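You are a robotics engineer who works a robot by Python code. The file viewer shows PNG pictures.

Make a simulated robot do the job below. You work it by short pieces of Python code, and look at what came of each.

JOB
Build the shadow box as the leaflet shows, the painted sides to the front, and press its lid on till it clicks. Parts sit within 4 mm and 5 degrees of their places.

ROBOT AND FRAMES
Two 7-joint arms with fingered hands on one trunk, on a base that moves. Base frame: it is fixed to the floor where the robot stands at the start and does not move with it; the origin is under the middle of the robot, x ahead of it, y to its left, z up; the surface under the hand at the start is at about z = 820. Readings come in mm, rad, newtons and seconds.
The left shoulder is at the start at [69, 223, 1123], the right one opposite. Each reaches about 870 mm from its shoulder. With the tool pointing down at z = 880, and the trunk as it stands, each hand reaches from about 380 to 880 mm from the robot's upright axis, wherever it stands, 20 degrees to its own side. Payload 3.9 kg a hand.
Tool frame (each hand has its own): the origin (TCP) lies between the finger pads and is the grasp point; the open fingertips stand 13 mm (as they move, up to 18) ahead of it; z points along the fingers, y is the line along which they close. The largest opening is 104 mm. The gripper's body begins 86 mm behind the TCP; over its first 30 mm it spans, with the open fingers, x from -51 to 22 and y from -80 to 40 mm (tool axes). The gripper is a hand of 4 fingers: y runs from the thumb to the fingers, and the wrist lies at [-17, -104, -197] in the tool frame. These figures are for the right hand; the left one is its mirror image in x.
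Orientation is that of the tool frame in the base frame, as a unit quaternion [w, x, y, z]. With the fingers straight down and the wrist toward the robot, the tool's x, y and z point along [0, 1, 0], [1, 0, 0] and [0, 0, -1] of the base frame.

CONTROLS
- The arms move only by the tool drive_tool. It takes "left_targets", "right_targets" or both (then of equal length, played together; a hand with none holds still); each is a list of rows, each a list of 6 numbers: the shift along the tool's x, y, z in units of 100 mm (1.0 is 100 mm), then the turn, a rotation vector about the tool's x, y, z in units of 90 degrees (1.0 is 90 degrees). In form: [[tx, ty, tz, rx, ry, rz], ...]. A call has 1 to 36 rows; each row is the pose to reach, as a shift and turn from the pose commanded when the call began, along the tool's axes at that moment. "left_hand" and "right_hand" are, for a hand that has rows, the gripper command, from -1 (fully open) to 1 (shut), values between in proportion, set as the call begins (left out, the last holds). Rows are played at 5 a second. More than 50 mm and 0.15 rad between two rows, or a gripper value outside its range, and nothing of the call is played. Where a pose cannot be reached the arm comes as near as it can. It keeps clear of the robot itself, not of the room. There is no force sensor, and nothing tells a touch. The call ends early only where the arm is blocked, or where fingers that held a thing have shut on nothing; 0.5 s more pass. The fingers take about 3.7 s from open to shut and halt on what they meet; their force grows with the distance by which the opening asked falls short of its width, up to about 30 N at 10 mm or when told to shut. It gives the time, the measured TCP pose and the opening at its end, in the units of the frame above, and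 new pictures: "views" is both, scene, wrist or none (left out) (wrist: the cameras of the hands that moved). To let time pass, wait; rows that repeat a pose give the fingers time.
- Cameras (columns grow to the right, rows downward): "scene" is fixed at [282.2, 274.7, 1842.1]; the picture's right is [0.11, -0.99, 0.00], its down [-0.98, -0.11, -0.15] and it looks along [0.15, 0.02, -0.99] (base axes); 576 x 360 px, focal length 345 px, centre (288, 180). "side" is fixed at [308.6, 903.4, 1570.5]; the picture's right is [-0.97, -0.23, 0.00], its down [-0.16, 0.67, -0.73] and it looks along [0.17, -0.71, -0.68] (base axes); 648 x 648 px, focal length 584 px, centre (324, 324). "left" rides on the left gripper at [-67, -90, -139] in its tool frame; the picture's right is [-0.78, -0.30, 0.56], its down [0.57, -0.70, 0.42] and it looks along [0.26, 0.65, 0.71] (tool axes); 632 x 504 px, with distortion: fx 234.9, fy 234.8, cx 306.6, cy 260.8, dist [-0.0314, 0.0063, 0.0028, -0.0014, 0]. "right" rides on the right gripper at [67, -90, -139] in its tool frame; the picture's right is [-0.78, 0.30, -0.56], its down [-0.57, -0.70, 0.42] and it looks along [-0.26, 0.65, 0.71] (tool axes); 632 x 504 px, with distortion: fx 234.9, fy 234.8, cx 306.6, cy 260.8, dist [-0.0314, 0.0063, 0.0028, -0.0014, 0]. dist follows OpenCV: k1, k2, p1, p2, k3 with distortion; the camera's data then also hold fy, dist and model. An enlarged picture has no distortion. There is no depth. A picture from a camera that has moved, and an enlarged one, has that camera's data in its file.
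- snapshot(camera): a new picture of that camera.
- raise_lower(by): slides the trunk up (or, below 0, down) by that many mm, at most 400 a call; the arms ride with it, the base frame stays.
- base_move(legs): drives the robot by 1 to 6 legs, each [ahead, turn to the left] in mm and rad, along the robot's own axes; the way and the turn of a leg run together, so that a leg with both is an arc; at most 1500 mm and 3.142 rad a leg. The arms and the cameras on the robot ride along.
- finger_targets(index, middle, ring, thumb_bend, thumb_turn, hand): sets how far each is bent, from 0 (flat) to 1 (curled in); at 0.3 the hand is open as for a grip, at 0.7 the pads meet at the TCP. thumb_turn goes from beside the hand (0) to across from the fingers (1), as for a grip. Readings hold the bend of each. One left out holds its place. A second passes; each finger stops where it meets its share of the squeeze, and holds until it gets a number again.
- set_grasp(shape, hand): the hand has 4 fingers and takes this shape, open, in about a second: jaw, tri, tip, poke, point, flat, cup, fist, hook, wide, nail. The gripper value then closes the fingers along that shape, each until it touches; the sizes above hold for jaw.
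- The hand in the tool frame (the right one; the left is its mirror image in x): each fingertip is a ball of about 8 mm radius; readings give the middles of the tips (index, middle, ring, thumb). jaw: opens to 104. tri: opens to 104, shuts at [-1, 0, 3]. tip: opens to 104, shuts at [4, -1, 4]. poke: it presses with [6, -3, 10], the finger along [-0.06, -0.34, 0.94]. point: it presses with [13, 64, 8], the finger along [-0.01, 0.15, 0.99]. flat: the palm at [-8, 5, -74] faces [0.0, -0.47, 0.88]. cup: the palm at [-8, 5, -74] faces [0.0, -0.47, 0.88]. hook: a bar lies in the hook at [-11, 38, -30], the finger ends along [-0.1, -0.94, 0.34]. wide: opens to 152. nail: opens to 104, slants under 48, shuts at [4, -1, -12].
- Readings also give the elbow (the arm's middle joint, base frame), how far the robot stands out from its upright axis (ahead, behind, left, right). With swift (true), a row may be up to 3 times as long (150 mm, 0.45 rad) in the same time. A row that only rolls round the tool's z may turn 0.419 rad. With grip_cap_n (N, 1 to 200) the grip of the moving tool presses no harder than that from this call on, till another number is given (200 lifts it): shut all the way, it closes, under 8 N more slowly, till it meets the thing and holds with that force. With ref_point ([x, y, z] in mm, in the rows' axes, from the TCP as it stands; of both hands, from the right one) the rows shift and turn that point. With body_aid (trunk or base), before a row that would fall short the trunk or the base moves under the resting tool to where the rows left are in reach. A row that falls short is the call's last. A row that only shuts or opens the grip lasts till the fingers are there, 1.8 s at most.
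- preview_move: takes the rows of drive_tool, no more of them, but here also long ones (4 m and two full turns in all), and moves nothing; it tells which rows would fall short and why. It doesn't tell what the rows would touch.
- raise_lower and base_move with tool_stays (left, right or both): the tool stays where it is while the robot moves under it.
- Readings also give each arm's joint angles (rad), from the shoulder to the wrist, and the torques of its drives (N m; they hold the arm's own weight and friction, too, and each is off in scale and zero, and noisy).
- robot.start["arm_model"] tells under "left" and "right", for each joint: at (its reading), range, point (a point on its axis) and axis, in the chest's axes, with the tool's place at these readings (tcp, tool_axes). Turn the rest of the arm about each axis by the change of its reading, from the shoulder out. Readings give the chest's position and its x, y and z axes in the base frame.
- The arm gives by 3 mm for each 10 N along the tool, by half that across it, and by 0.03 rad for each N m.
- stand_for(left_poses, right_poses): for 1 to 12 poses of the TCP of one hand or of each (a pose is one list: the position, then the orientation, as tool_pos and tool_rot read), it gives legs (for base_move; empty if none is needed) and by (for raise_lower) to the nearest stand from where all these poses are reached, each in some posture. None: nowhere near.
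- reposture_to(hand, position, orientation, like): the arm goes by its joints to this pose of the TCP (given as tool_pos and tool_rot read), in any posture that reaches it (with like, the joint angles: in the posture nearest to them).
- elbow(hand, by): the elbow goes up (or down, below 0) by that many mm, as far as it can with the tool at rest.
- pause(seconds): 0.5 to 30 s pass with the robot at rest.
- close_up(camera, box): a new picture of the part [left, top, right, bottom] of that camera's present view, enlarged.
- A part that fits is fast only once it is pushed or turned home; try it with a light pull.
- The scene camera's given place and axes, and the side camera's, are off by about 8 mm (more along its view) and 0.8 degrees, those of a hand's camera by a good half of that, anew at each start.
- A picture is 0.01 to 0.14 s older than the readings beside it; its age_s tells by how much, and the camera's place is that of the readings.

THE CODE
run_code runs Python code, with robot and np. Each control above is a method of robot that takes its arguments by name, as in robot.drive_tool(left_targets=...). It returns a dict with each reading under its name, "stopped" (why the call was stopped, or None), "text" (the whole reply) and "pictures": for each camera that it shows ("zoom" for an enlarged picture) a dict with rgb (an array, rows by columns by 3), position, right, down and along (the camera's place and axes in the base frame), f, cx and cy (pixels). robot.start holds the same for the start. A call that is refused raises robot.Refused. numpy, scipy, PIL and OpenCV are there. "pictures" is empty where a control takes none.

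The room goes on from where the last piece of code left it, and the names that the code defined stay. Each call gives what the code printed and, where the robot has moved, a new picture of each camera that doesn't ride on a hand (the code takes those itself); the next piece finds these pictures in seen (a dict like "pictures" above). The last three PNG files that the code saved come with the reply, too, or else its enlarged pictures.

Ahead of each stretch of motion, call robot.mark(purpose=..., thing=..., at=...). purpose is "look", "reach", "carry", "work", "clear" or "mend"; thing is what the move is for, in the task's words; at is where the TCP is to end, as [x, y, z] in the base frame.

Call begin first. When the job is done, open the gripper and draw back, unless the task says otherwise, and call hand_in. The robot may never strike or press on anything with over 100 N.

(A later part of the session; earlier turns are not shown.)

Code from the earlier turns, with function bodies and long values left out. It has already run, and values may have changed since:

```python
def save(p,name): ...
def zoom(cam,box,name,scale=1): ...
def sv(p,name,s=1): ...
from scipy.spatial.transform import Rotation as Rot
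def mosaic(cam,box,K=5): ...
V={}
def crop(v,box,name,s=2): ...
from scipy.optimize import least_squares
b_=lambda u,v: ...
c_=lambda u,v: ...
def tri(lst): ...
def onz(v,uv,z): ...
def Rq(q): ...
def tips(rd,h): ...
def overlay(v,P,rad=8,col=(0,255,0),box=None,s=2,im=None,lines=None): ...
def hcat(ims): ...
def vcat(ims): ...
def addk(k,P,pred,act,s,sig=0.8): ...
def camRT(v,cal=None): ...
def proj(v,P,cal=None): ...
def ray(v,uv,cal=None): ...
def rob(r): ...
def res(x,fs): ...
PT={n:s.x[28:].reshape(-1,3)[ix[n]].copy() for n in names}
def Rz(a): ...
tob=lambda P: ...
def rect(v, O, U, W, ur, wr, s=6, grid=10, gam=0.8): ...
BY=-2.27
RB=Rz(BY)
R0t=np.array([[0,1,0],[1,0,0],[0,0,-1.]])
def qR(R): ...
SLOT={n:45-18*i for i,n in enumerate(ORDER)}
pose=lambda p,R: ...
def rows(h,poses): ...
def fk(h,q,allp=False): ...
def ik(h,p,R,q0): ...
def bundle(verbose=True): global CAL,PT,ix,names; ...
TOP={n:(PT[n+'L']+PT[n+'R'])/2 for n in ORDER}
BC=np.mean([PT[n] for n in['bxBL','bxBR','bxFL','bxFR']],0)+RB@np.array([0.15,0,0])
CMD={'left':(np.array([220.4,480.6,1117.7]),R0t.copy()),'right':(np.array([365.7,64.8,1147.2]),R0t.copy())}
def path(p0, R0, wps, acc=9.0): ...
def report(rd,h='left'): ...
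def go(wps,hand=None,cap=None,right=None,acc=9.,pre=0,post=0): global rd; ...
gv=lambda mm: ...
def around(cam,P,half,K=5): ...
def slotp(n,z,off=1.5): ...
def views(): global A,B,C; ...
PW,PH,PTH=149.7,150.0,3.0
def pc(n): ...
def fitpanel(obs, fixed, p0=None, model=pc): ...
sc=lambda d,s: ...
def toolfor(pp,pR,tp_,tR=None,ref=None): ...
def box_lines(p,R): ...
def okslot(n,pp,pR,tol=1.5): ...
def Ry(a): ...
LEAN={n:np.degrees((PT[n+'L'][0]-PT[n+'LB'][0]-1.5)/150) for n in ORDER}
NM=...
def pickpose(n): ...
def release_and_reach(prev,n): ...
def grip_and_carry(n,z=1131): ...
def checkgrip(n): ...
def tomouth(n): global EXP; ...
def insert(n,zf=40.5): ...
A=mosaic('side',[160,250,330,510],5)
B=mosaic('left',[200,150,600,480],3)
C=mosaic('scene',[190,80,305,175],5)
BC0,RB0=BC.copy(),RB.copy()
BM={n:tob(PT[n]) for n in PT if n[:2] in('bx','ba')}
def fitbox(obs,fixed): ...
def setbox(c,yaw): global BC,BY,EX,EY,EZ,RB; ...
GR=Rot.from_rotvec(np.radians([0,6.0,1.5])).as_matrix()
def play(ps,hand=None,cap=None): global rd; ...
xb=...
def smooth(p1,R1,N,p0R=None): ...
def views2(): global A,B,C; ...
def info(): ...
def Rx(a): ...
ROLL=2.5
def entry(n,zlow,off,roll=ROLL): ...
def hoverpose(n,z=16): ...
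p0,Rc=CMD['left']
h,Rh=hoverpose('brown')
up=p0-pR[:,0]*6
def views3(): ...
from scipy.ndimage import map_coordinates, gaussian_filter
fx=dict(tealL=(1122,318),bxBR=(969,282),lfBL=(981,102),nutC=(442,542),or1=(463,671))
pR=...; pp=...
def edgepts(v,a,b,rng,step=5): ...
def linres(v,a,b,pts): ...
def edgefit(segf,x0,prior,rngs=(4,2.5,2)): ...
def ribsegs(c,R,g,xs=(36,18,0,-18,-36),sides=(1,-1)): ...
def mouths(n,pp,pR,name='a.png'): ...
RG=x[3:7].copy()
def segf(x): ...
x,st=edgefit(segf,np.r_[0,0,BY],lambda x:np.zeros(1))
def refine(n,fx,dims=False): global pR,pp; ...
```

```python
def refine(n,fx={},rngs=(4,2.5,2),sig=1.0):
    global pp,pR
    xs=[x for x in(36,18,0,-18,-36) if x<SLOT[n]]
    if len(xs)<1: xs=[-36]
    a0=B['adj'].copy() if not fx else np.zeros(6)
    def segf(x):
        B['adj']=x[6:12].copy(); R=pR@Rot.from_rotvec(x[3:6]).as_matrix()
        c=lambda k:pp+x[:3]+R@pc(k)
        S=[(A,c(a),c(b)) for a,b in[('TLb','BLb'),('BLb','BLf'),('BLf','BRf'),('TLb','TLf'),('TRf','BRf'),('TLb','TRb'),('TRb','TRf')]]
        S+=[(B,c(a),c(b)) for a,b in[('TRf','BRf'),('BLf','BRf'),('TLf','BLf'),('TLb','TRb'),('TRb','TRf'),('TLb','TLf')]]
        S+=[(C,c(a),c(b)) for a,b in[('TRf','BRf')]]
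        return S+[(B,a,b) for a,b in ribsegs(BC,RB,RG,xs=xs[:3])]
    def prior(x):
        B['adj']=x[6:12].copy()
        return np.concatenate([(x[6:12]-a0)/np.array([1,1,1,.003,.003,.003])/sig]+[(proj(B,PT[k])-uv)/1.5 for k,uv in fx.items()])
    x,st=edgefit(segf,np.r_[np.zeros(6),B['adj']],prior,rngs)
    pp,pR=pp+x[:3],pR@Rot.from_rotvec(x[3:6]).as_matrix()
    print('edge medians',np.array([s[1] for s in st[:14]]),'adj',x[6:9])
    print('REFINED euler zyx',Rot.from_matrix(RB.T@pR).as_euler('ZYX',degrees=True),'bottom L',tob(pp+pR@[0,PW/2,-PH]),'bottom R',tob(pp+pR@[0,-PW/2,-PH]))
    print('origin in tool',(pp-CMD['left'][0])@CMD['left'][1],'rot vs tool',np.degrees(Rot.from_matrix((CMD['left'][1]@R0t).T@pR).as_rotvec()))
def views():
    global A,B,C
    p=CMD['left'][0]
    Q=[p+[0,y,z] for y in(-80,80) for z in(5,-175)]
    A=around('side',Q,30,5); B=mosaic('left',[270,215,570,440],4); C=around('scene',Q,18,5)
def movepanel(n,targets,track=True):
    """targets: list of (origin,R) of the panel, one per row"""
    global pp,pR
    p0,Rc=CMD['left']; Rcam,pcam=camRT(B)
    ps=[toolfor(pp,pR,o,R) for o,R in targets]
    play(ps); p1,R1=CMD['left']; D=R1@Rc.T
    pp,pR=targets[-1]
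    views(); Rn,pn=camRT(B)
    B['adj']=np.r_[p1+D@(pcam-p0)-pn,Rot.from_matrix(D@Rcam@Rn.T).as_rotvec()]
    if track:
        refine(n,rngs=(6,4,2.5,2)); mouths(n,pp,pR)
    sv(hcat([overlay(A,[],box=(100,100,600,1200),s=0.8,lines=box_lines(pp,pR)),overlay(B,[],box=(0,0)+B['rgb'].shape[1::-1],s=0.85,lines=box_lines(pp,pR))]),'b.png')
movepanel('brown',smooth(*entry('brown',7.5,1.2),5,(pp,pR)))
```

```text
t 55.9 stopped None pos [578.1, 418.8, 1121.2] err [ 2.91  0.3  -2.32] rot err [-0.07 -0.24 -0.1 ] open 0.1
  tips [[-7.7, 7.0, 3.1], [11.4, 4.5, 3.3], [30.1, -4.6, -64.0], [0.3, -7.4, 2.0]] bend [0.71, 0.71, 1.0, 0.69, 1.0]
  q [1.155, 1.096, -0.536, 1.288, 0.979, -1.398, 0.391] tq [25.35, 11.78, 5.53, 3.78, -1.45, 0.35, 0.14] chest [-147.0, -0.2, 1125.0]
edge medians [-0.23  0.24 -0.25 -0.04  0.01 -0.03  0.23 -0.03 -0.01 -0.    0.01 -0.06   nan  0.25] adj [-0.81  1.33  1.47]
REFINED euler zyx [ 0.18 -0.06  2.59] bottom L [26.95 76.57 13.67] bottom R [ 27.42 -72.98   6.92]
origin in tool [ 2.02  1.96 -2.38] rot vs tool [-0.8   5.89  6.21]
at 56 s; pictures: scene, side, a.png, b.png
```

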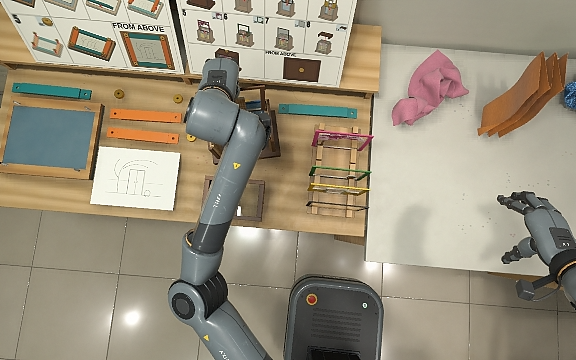

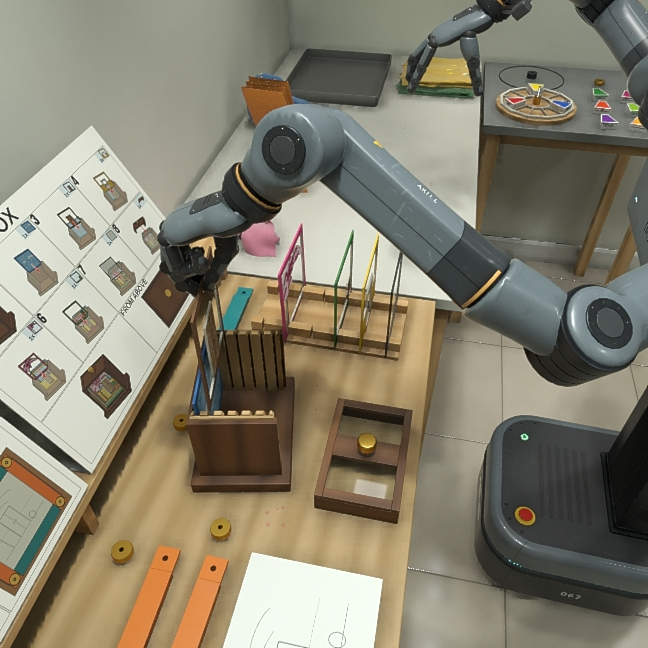

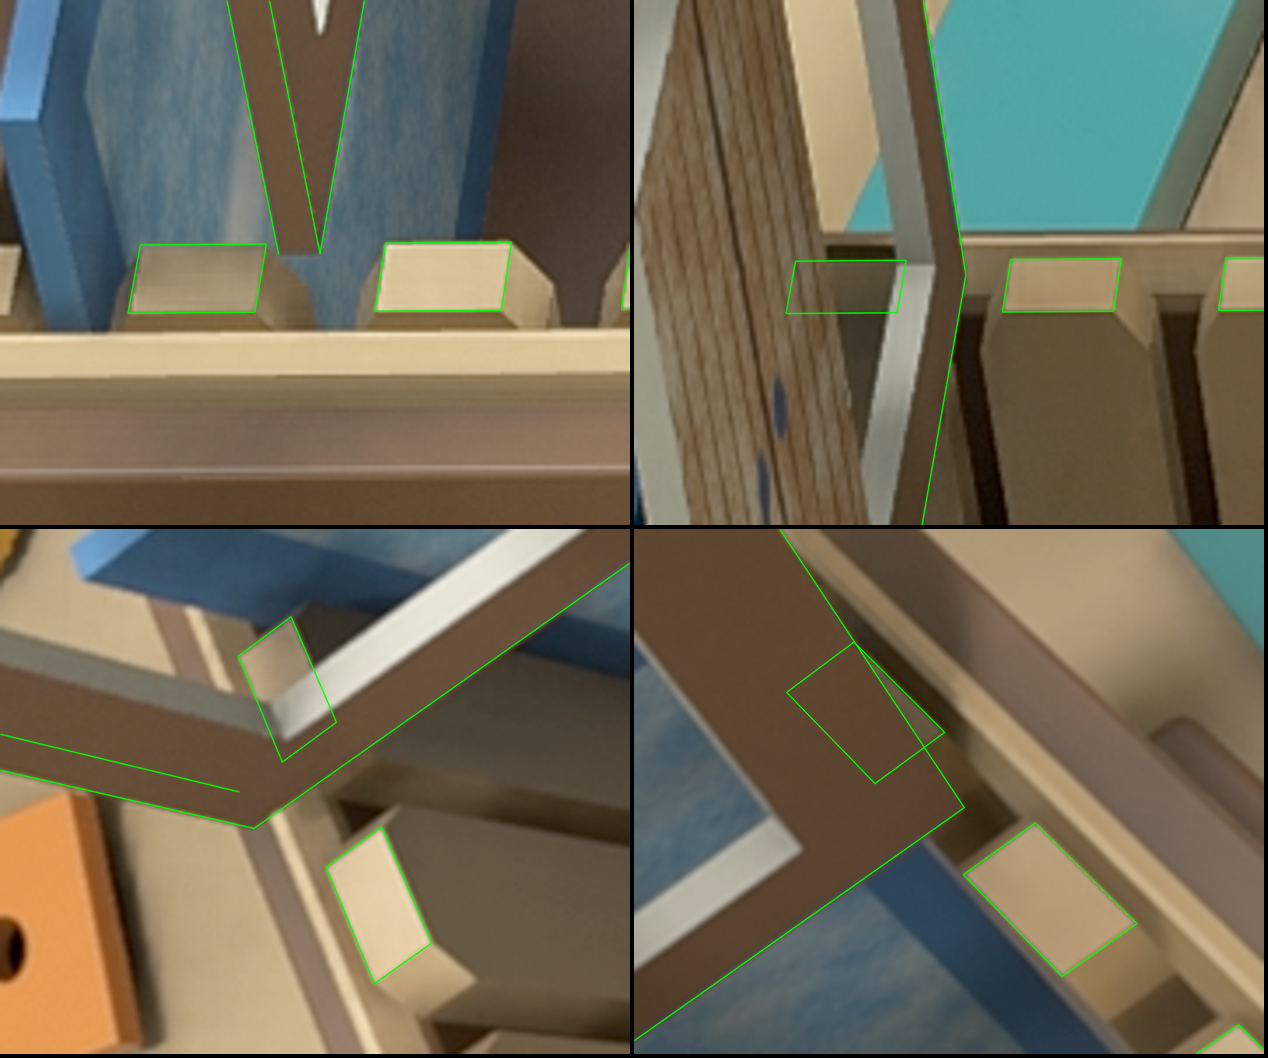

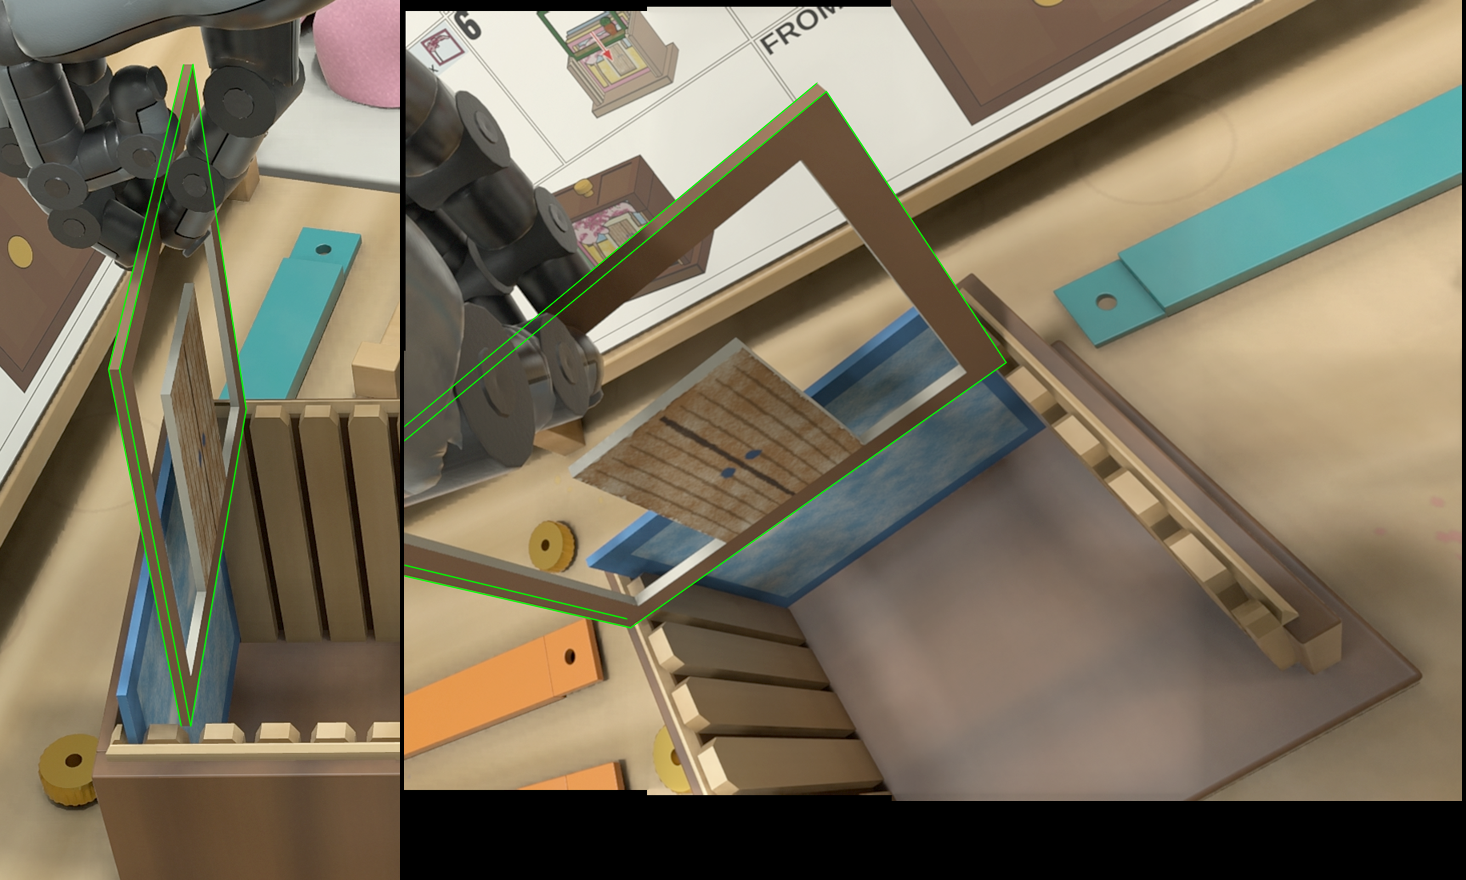

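```python
adj=B['adj'].copy(); Bold=B
views(); B['adj']=adj; print(B['position']-Bold['position'])
refine('brown',rngs=(4,2.5,2))
sv(B,'a.png'); sv(Bold,'b.png')
```

```text
[0. 0. 0.]
edge medians [-0.26  0.22 -0.    0.18 -0.   -0.    0.22  0.01 -0.01  0.   -0.03  0.01   nan  0.24] adj [-0.79  1.33  1.46]
REFINED euler zyx [ 0.18 -0.06  2.59] bottom L [26.95 76.57 13.68] bottom R [ 27.42 -72.97   6.91]
origin in tool [ 2.01  1.97 -2.38] rot vs tool [-0.8   5.89  6.21]
at 56 s; pictures: a.png, b.png
```

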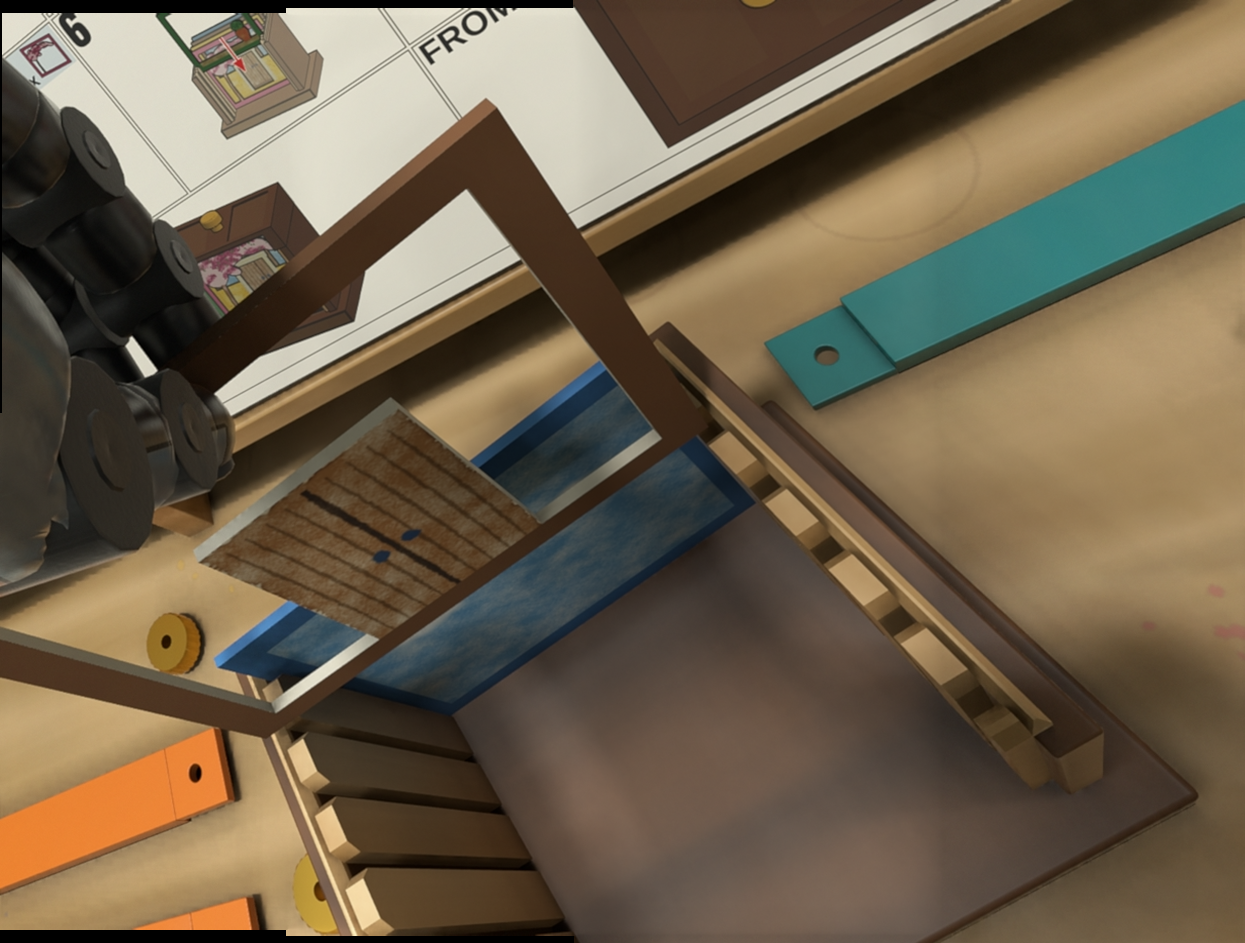

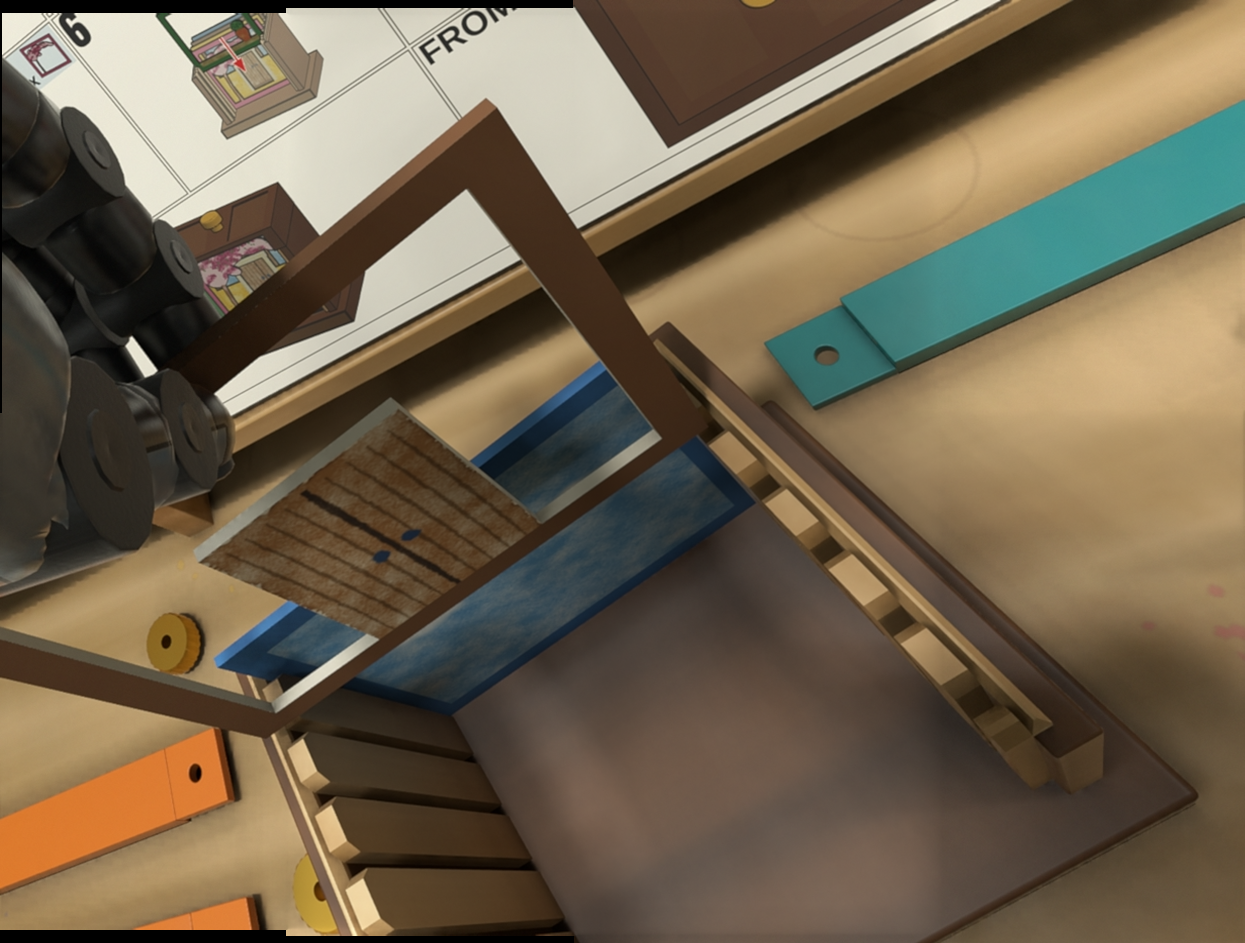

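```python
def enter(n):
    movepanel(n,[entry(n,*a) for a in[(4.5,1.2),(1.5,1.0),(-1.5,0.3),(-4,-0.8),(-7,-0.7),(-10,-0.5,2.3),(-12,-0.3,2.0)]])
enter('brown')
```

```text
t 57.7 stopped None pos [578.0, 418.4, 1103.2] err [ 2.73  0.52 -0.72] rot err [-0.03 -0.26 -0.27] open 0.0
  tips [[-7.7, 7.0, 3.1], [11.4, 4.5, 3.3], [30.1, -4.6, -64.0], [0.3, -7.4, 2.0]] bend [0.71, 0.71, 1.0, 0.69, 1.0]
  q [1.103, 1.101, -0.522, 1.316, 0.981, -1.368, 0.4] tq [25.36, 11.58, 5.99, 3.6, -1.29, 0.31, 0.09] chest [-146.9, -0.2, 1125.0]
edge medians [ 0.    1.75 -0.01  0.45  0.03 -0.02  0.03 -0.03 -0.01  0.    0.02 -0.02   nan  0.46] adj [-0.83  0.66  1.98]
REFINED euler zyx [-0.39  0.17  1.91] bottom L [27.52 74.34 -7.  ] bottom R [ 26.48 -75.27 -11.99]
origin in tool [ 2.17  2.35 -2.23] rot vs tool [-0.92  6.04  5.82]
at 58 s; pictures: scene, side, a.png, b.png
```

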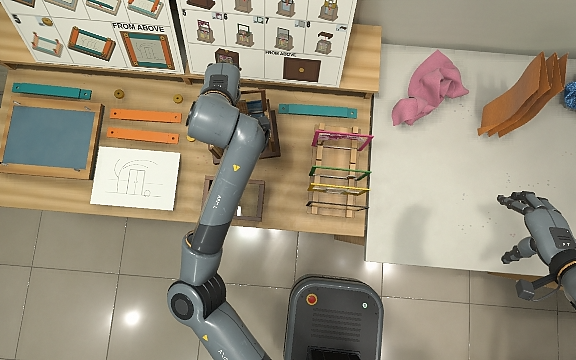

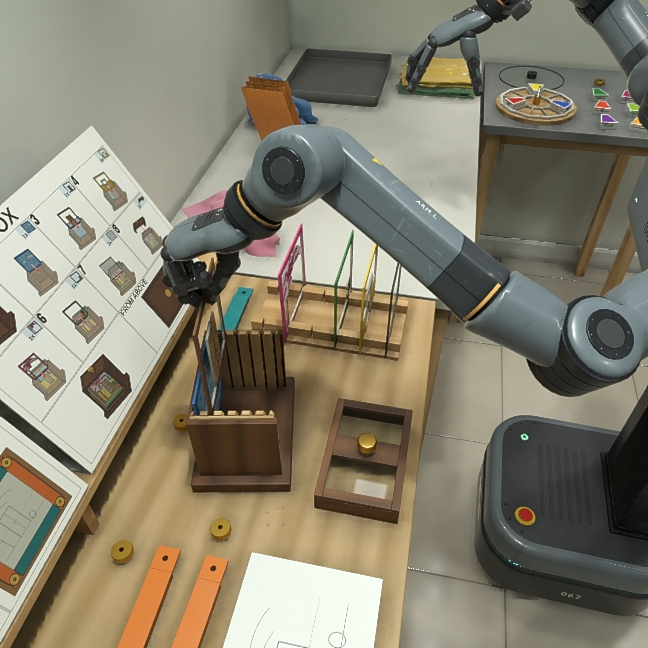

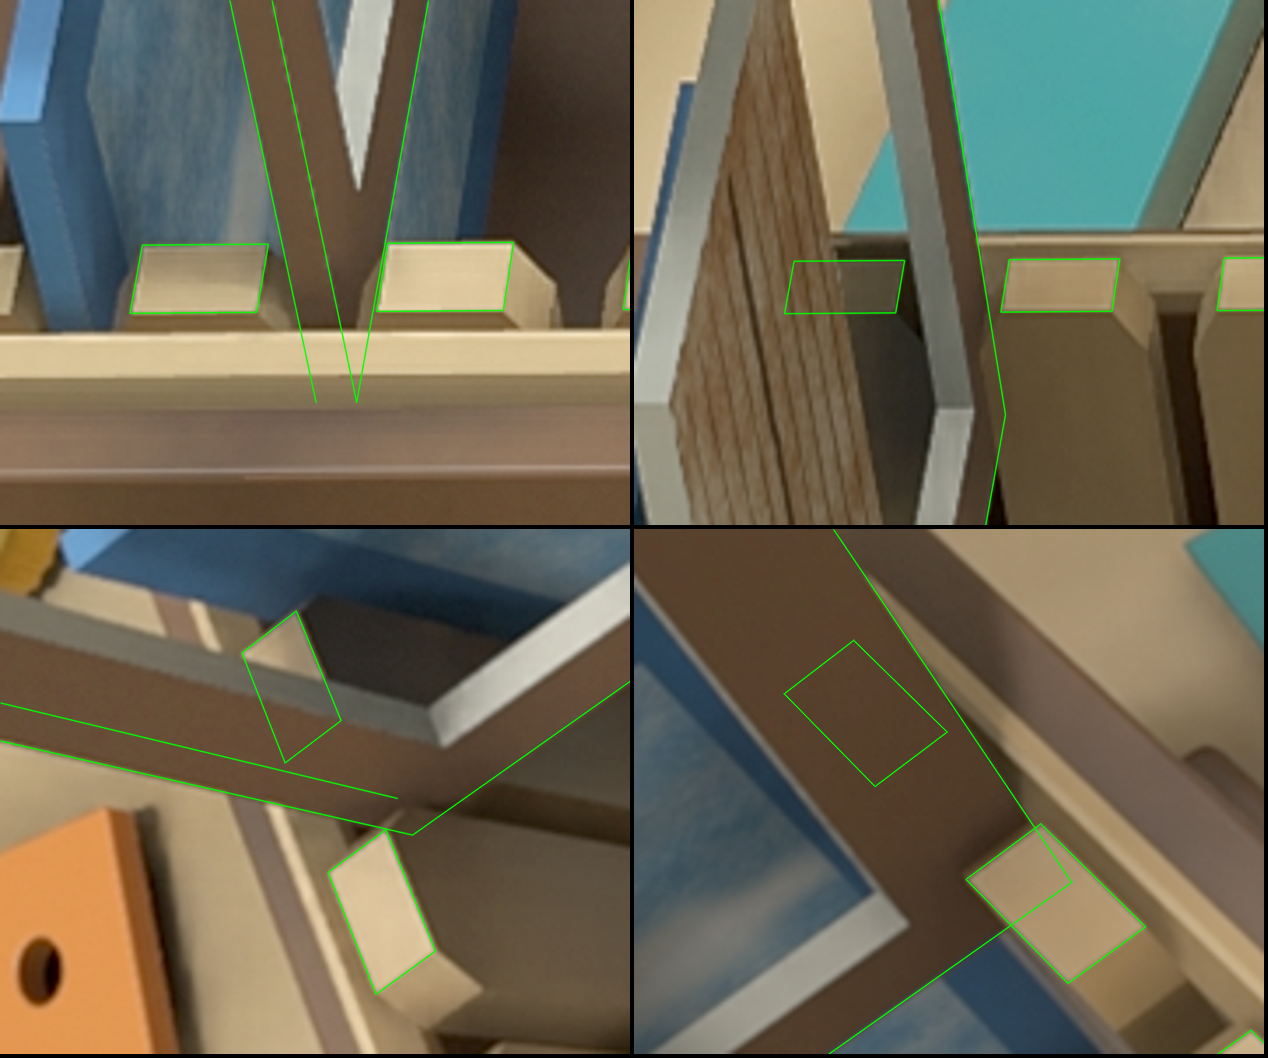

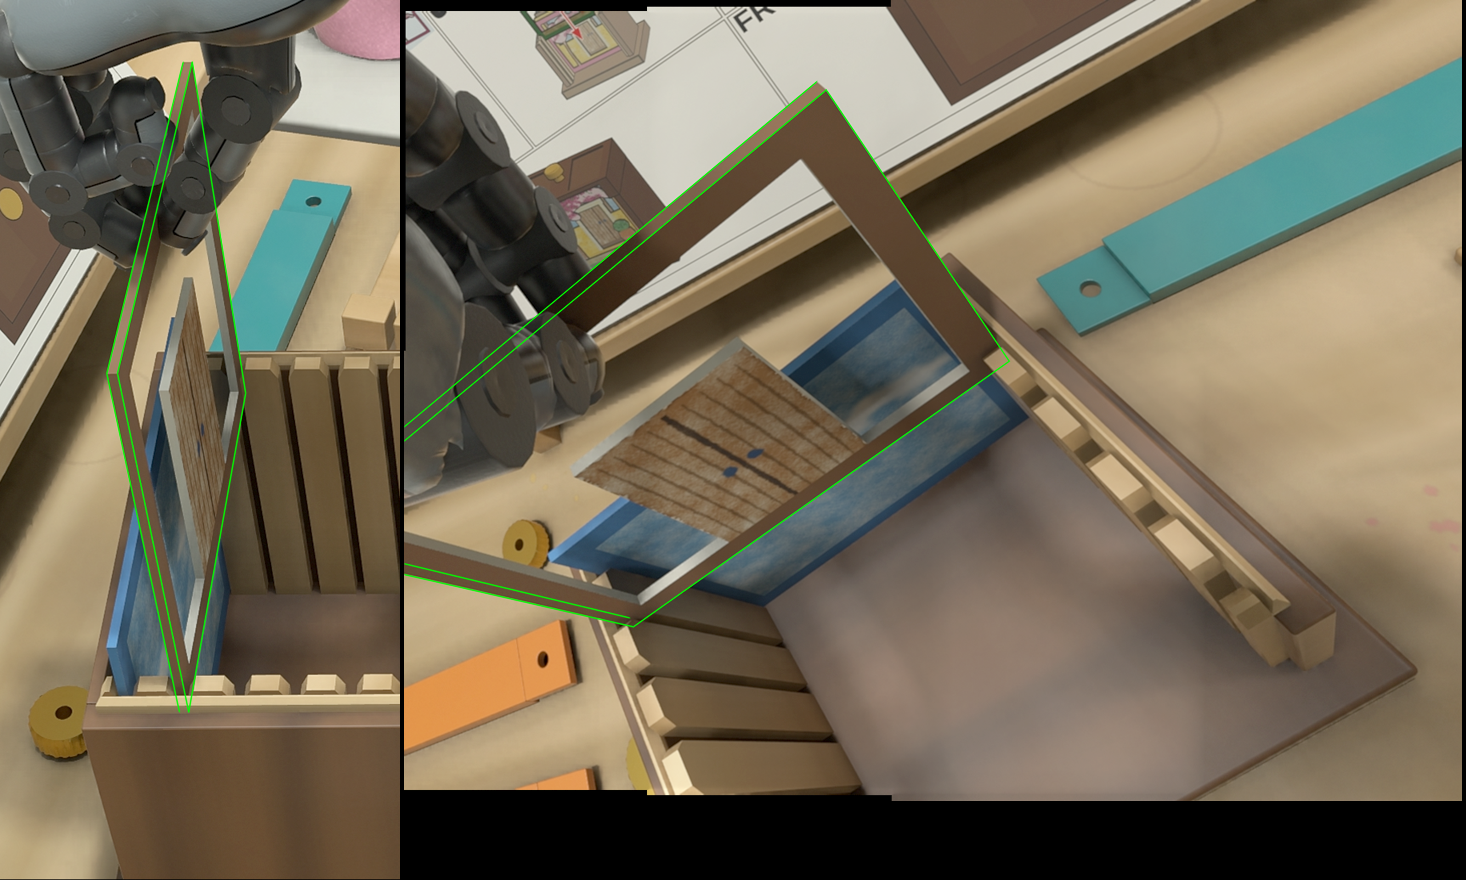

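```python
def slide(n):
    oz=((pp-CMD['left'][0])@CMD['left'][1])[2]; zf=27.7+12.2-oz-PH
    z0=tob(pp+pR@[0,0,-PH])[2]; r0=Rot.from_matrix(RB.T@pR).as_euler('ZYX',degrees=True)[2]
    zs=[p[0][2] for p in path([0,0,z0],np.eye(3),[([0,0,zf],np.eye(3),0,13)],4)]
    T=[]
    for z in zs:
        R=RB@Rx(r0*max(0,1-(z0-z)/16)); T.append((BC+RB@[SLOT[n],0,z]+R@[0,0,PH],R))
    movepanel(n,T,track=False)
slide('brown')
```

```text
t 60.2 stopped None pos [575.6, 423.2, 1004.2] err [ 1.96  0.2  -1.49] rot err [ 0.11 -0.35 -0.27] open 0.0
  tips [[-7.7, 7.0, 3.1], [11.4, 4.5, 3.3], [30.1, -4.6, -64.0], [0.3, -7.4, 2.0]] bend [0.71, 0.71, 1.0, 0.69, 1.0]
  q [0.862, 1.098, -0.492, 1.412, 0.927, -1.199, 0.476] tq [23.85, 13.91, 6.52, 4.51, -1.43, 0.37, 0.14] chest [-147.0, -0.2, 1125.0]
at 60 s; pictures: scene, side, b.png
```

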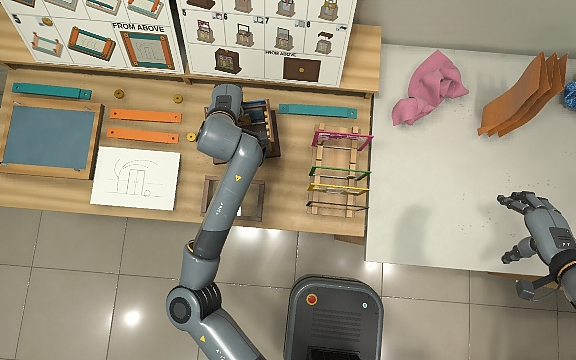

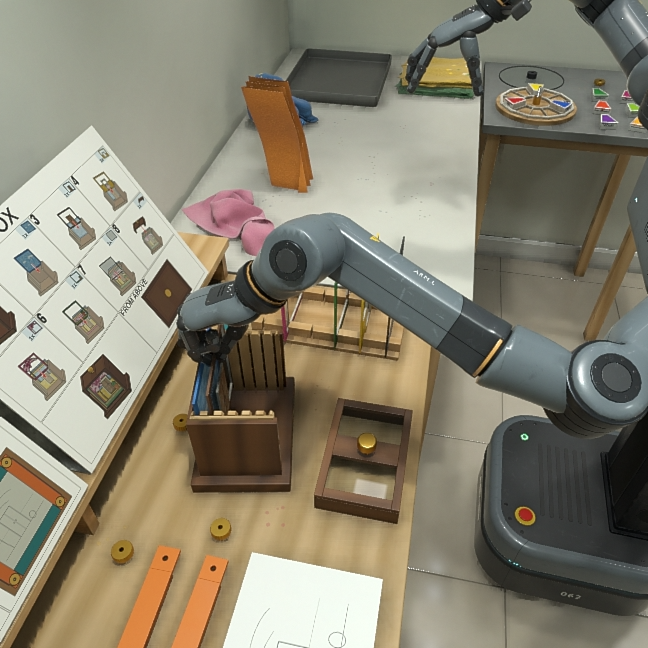

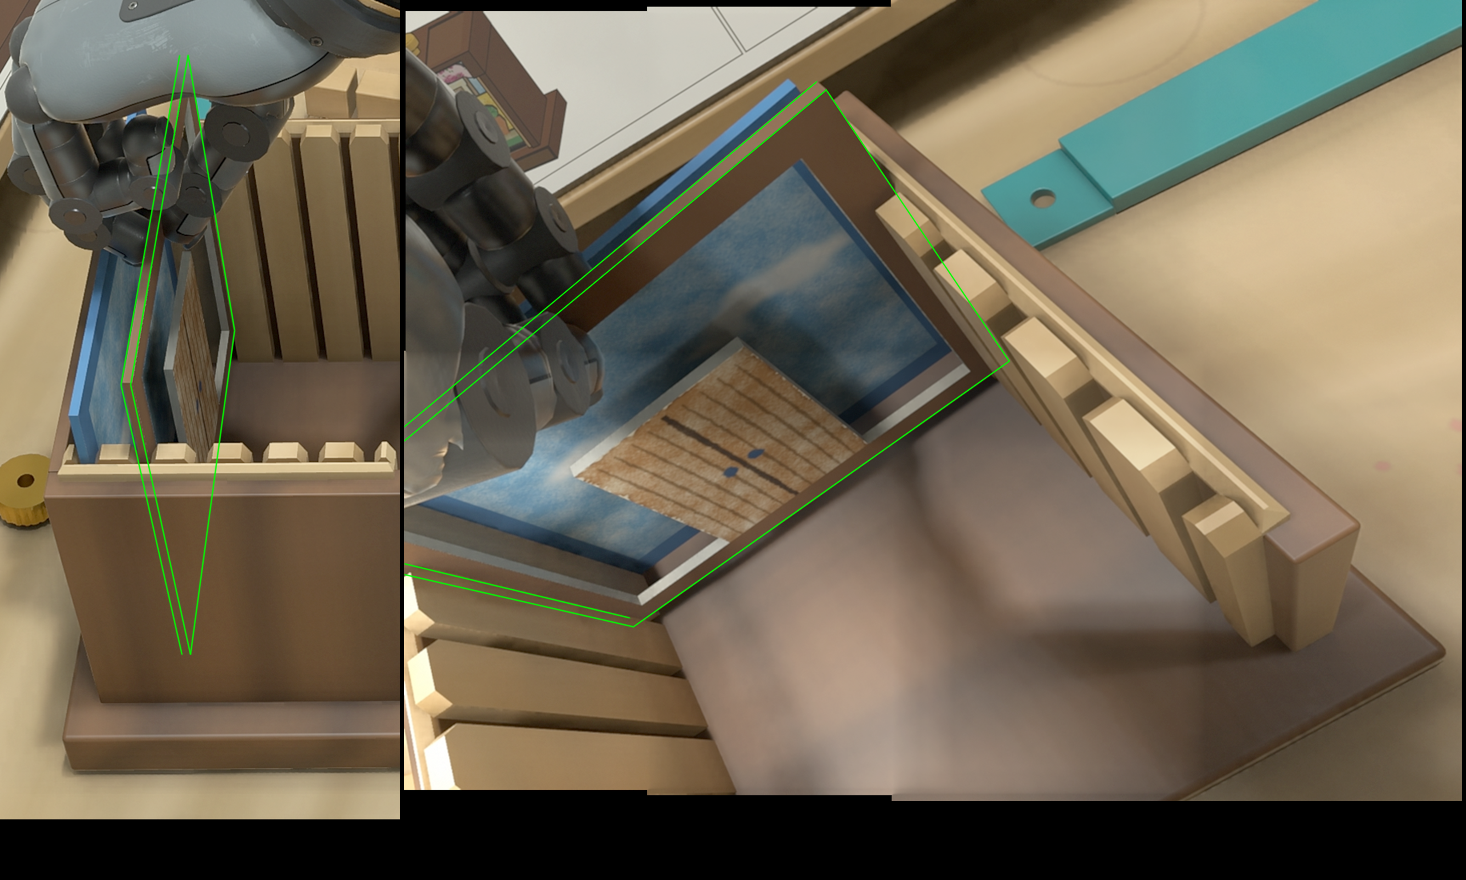

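```python
GR=Rot.from_rotvec(np.radians([0,6.0,2.5])).as_matrix()
def pickpose(n):
    return TOP[n]+[-1.0,-0.5,-1.8],Rz(0.58)@Ry(LEAN[n])@GR.T@R0t
def reachok(n):
    g,Rg=pickpose(n); p,R=CMD['left']
    t=robot.preview_move(left_targets=rows('left',[(p+[0,0,45],R),(g+[0,0,70],Rg),(g,Rg),(g+[0,0,165],Rg),hoverpose(n)]))['text'].split('\nleft fingertips')[0]; print(n,t); return t.startswith('every row')
reachok('pane')
if reachok('yellow'):
    release_and_reach('brown','yellow'); checkgrip('yellow')
    sv(mosaic('side',[180,310,310,440],5),'c.png')
```

```text
pane every row is in reach
yellow every row is in reach
rows 1
t 61.7 stopped None pos [575.7, 423.2, 1004.5] err [ 2.06  0.2  -1.19] rot err [ 0.11 -0.35 -0.27] open 18.8
  tips [[-8.6, 15.3, 2.5], [11.9, 15.4, 2.8], [30.4, -6.8, -54.9], [-0.1, -17.1, 2.0]] bend [0.64, 0.64, 0.96, 0.63, 1.0]
  q [0.862, 1.098, -0.492, 1.412, 0.927, -1.199, 0.476] tq [23.73, 14.77, 6.27, 3.67, -1.39, 0.27, 0.09] chest [-147.0, -0.2, 1125.0]
rows 17
t 65.4 stopped None pos [412.9, 144.4, 977.6] err [ 2.18  2.24 -0.66] rot err [-0.11  0.06 -0.03] open 18.9
  tips [[-8.6, 15.3, 2.5], [11.9, 15.4, 2.8], [29.5, -7.4, -53.9], [-0.1, -17.1, 2.0]] bend [0.64, 0.64, 0.95, 0.63, 1.0]
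  q [0.74, 1.035, -0.66, 2.279, 0.684, -1.531, 1.105] tq [18.41, 7.46, 6.49, 3.52, -1.82, 0.06, 0.15] chest [-146.5, 0.6, 1123.0]
at 65 s; pictures: scene, side, a.png, b.png, c.png
```

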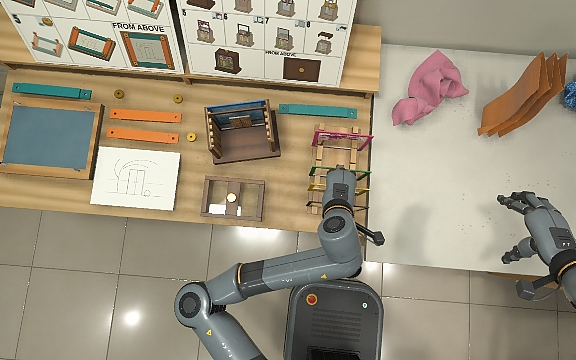

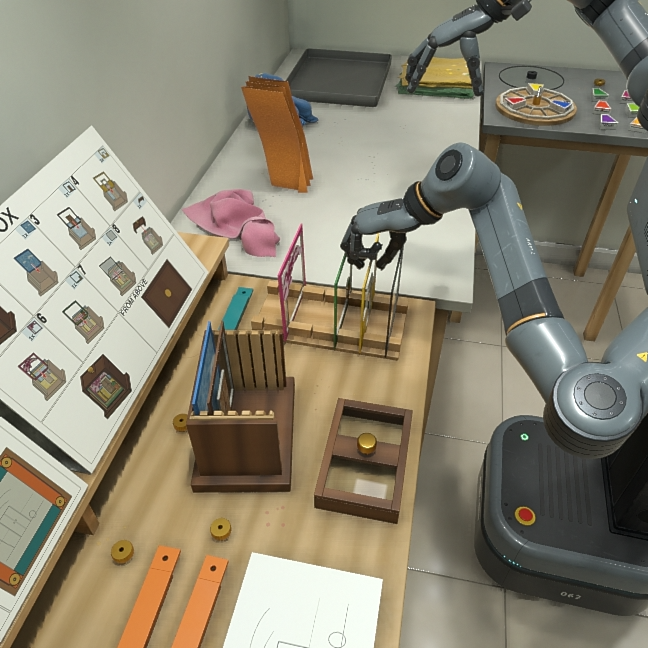

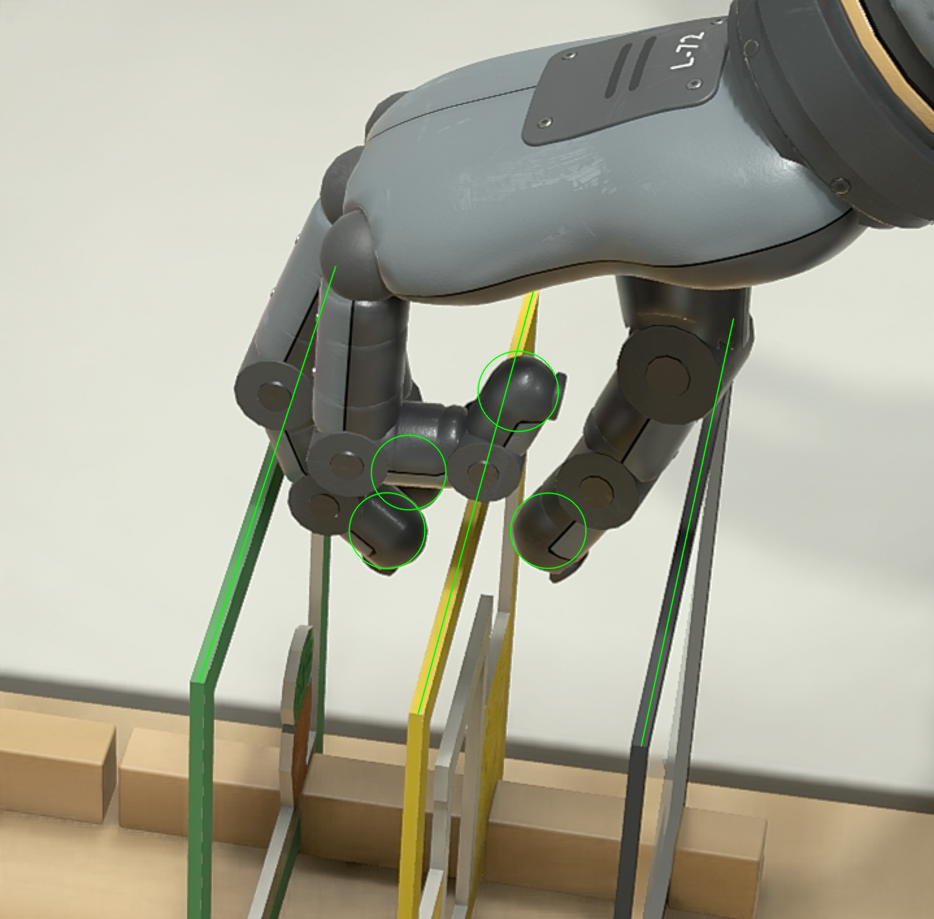

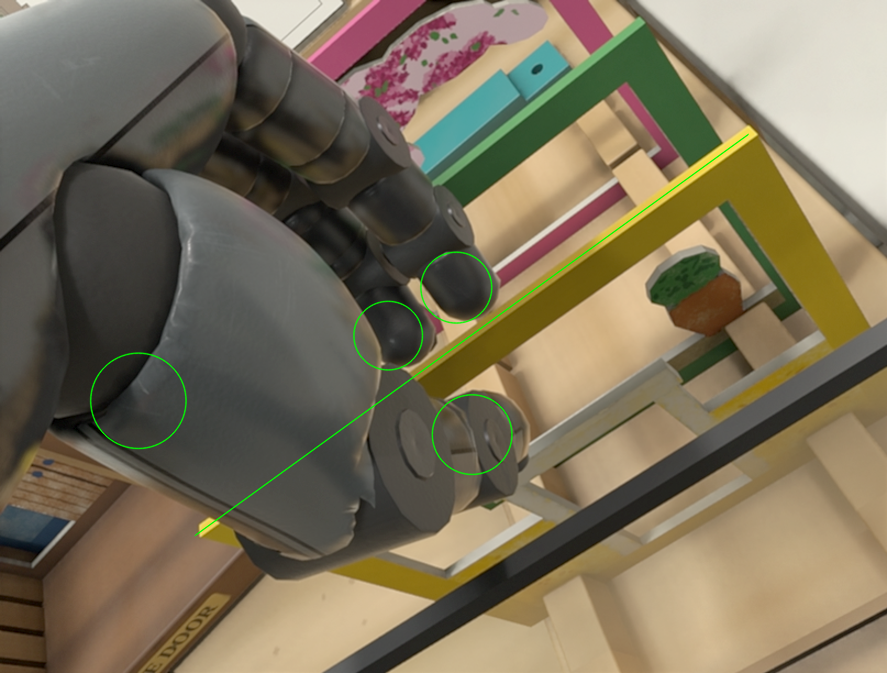

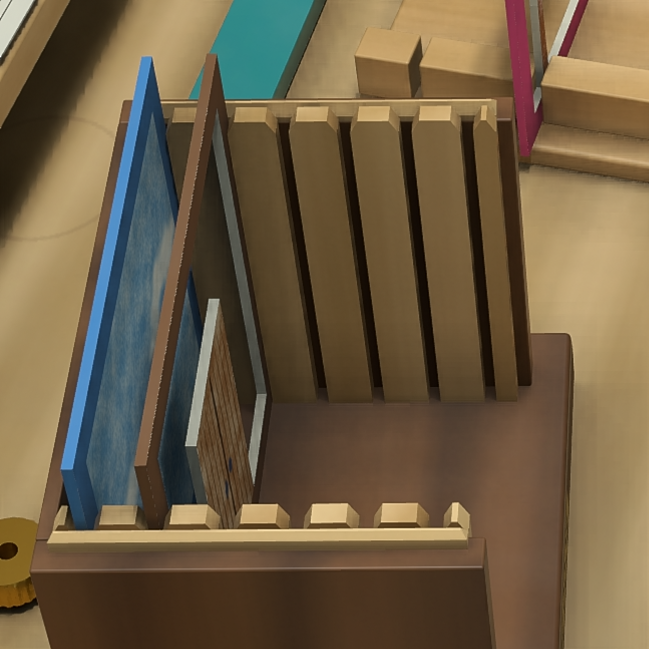

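```python
def hoverpose(n,z=16):
    o,R=entry(n,z,1.2); return o+R@[-1.8,-1.0,-2.0],R@GR.T@R0t
def grip_and_carry(n):
    g,Rg=CMD['left']
    go([],hand=1,cap=25,pre=1)
    robot.mark(purpose='carry',thing=NM[n],at=[float(a) for a in slotp(n,1006,-1.8)])
    up=g+np.array([np.tan(np.radians(LEAN[n])),0,1])*(1148-g[2]); h,Rh=hoverpose(n)
    go([(up,Rg,(80,80),34),(h,Rh,0,38)],acc=7)
    views3()
grip_and_carry('yellow')
```

```text
rows 1
t 67.3 stopped None pos [413.0, 144.4, 977.8] err [ 2.28  2.24 -0.46] rot err [-0.11  0.06 -0.03] open 0.1
  tips [[-7.4, 6.3, 2.8], [10.3, 5.2, 4.5], [30.8, -6.8, -59.4], [0.9, -7.5, 1.8]] bend [0.71, 0.71, 0.99, 0.69, 1.0]
  q [0.74, 1.035, -0.66, 2.279, 0.684, -1.531, 1.105] tq [18.36, 7.9, 6.91, 3.58, -1.78, 0.07, 0.12] chest [-146.4, 0.6, 1123.0]
rows 18
t 71.3 stopped None pos [560.9, 414.6, 1131.3] err [ 3.22  0.04 -1.85] rot err [-0.36  0.14 -0.14] open 0.1
  tips [[-7.4, 6.3, 2.8], [11.0, 4.1, 3.3], [29.6, -5.8, -64.1], [-0.1, -8.1, 2.7]] bend [0.71, 0.71, 1.0, 0.69, 1.0]
  q [1.105, 1.115, -0.469, 1.382, 0.949, -1.468, 0.48] tq [23.93, 13.1, 6.21, 4.03, -1.48, 0.35, 0.17] chest [-147.5, -1.8, 1125.3]
at 71 s; pictures: scene, side, a.png, b.png, c.png
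```

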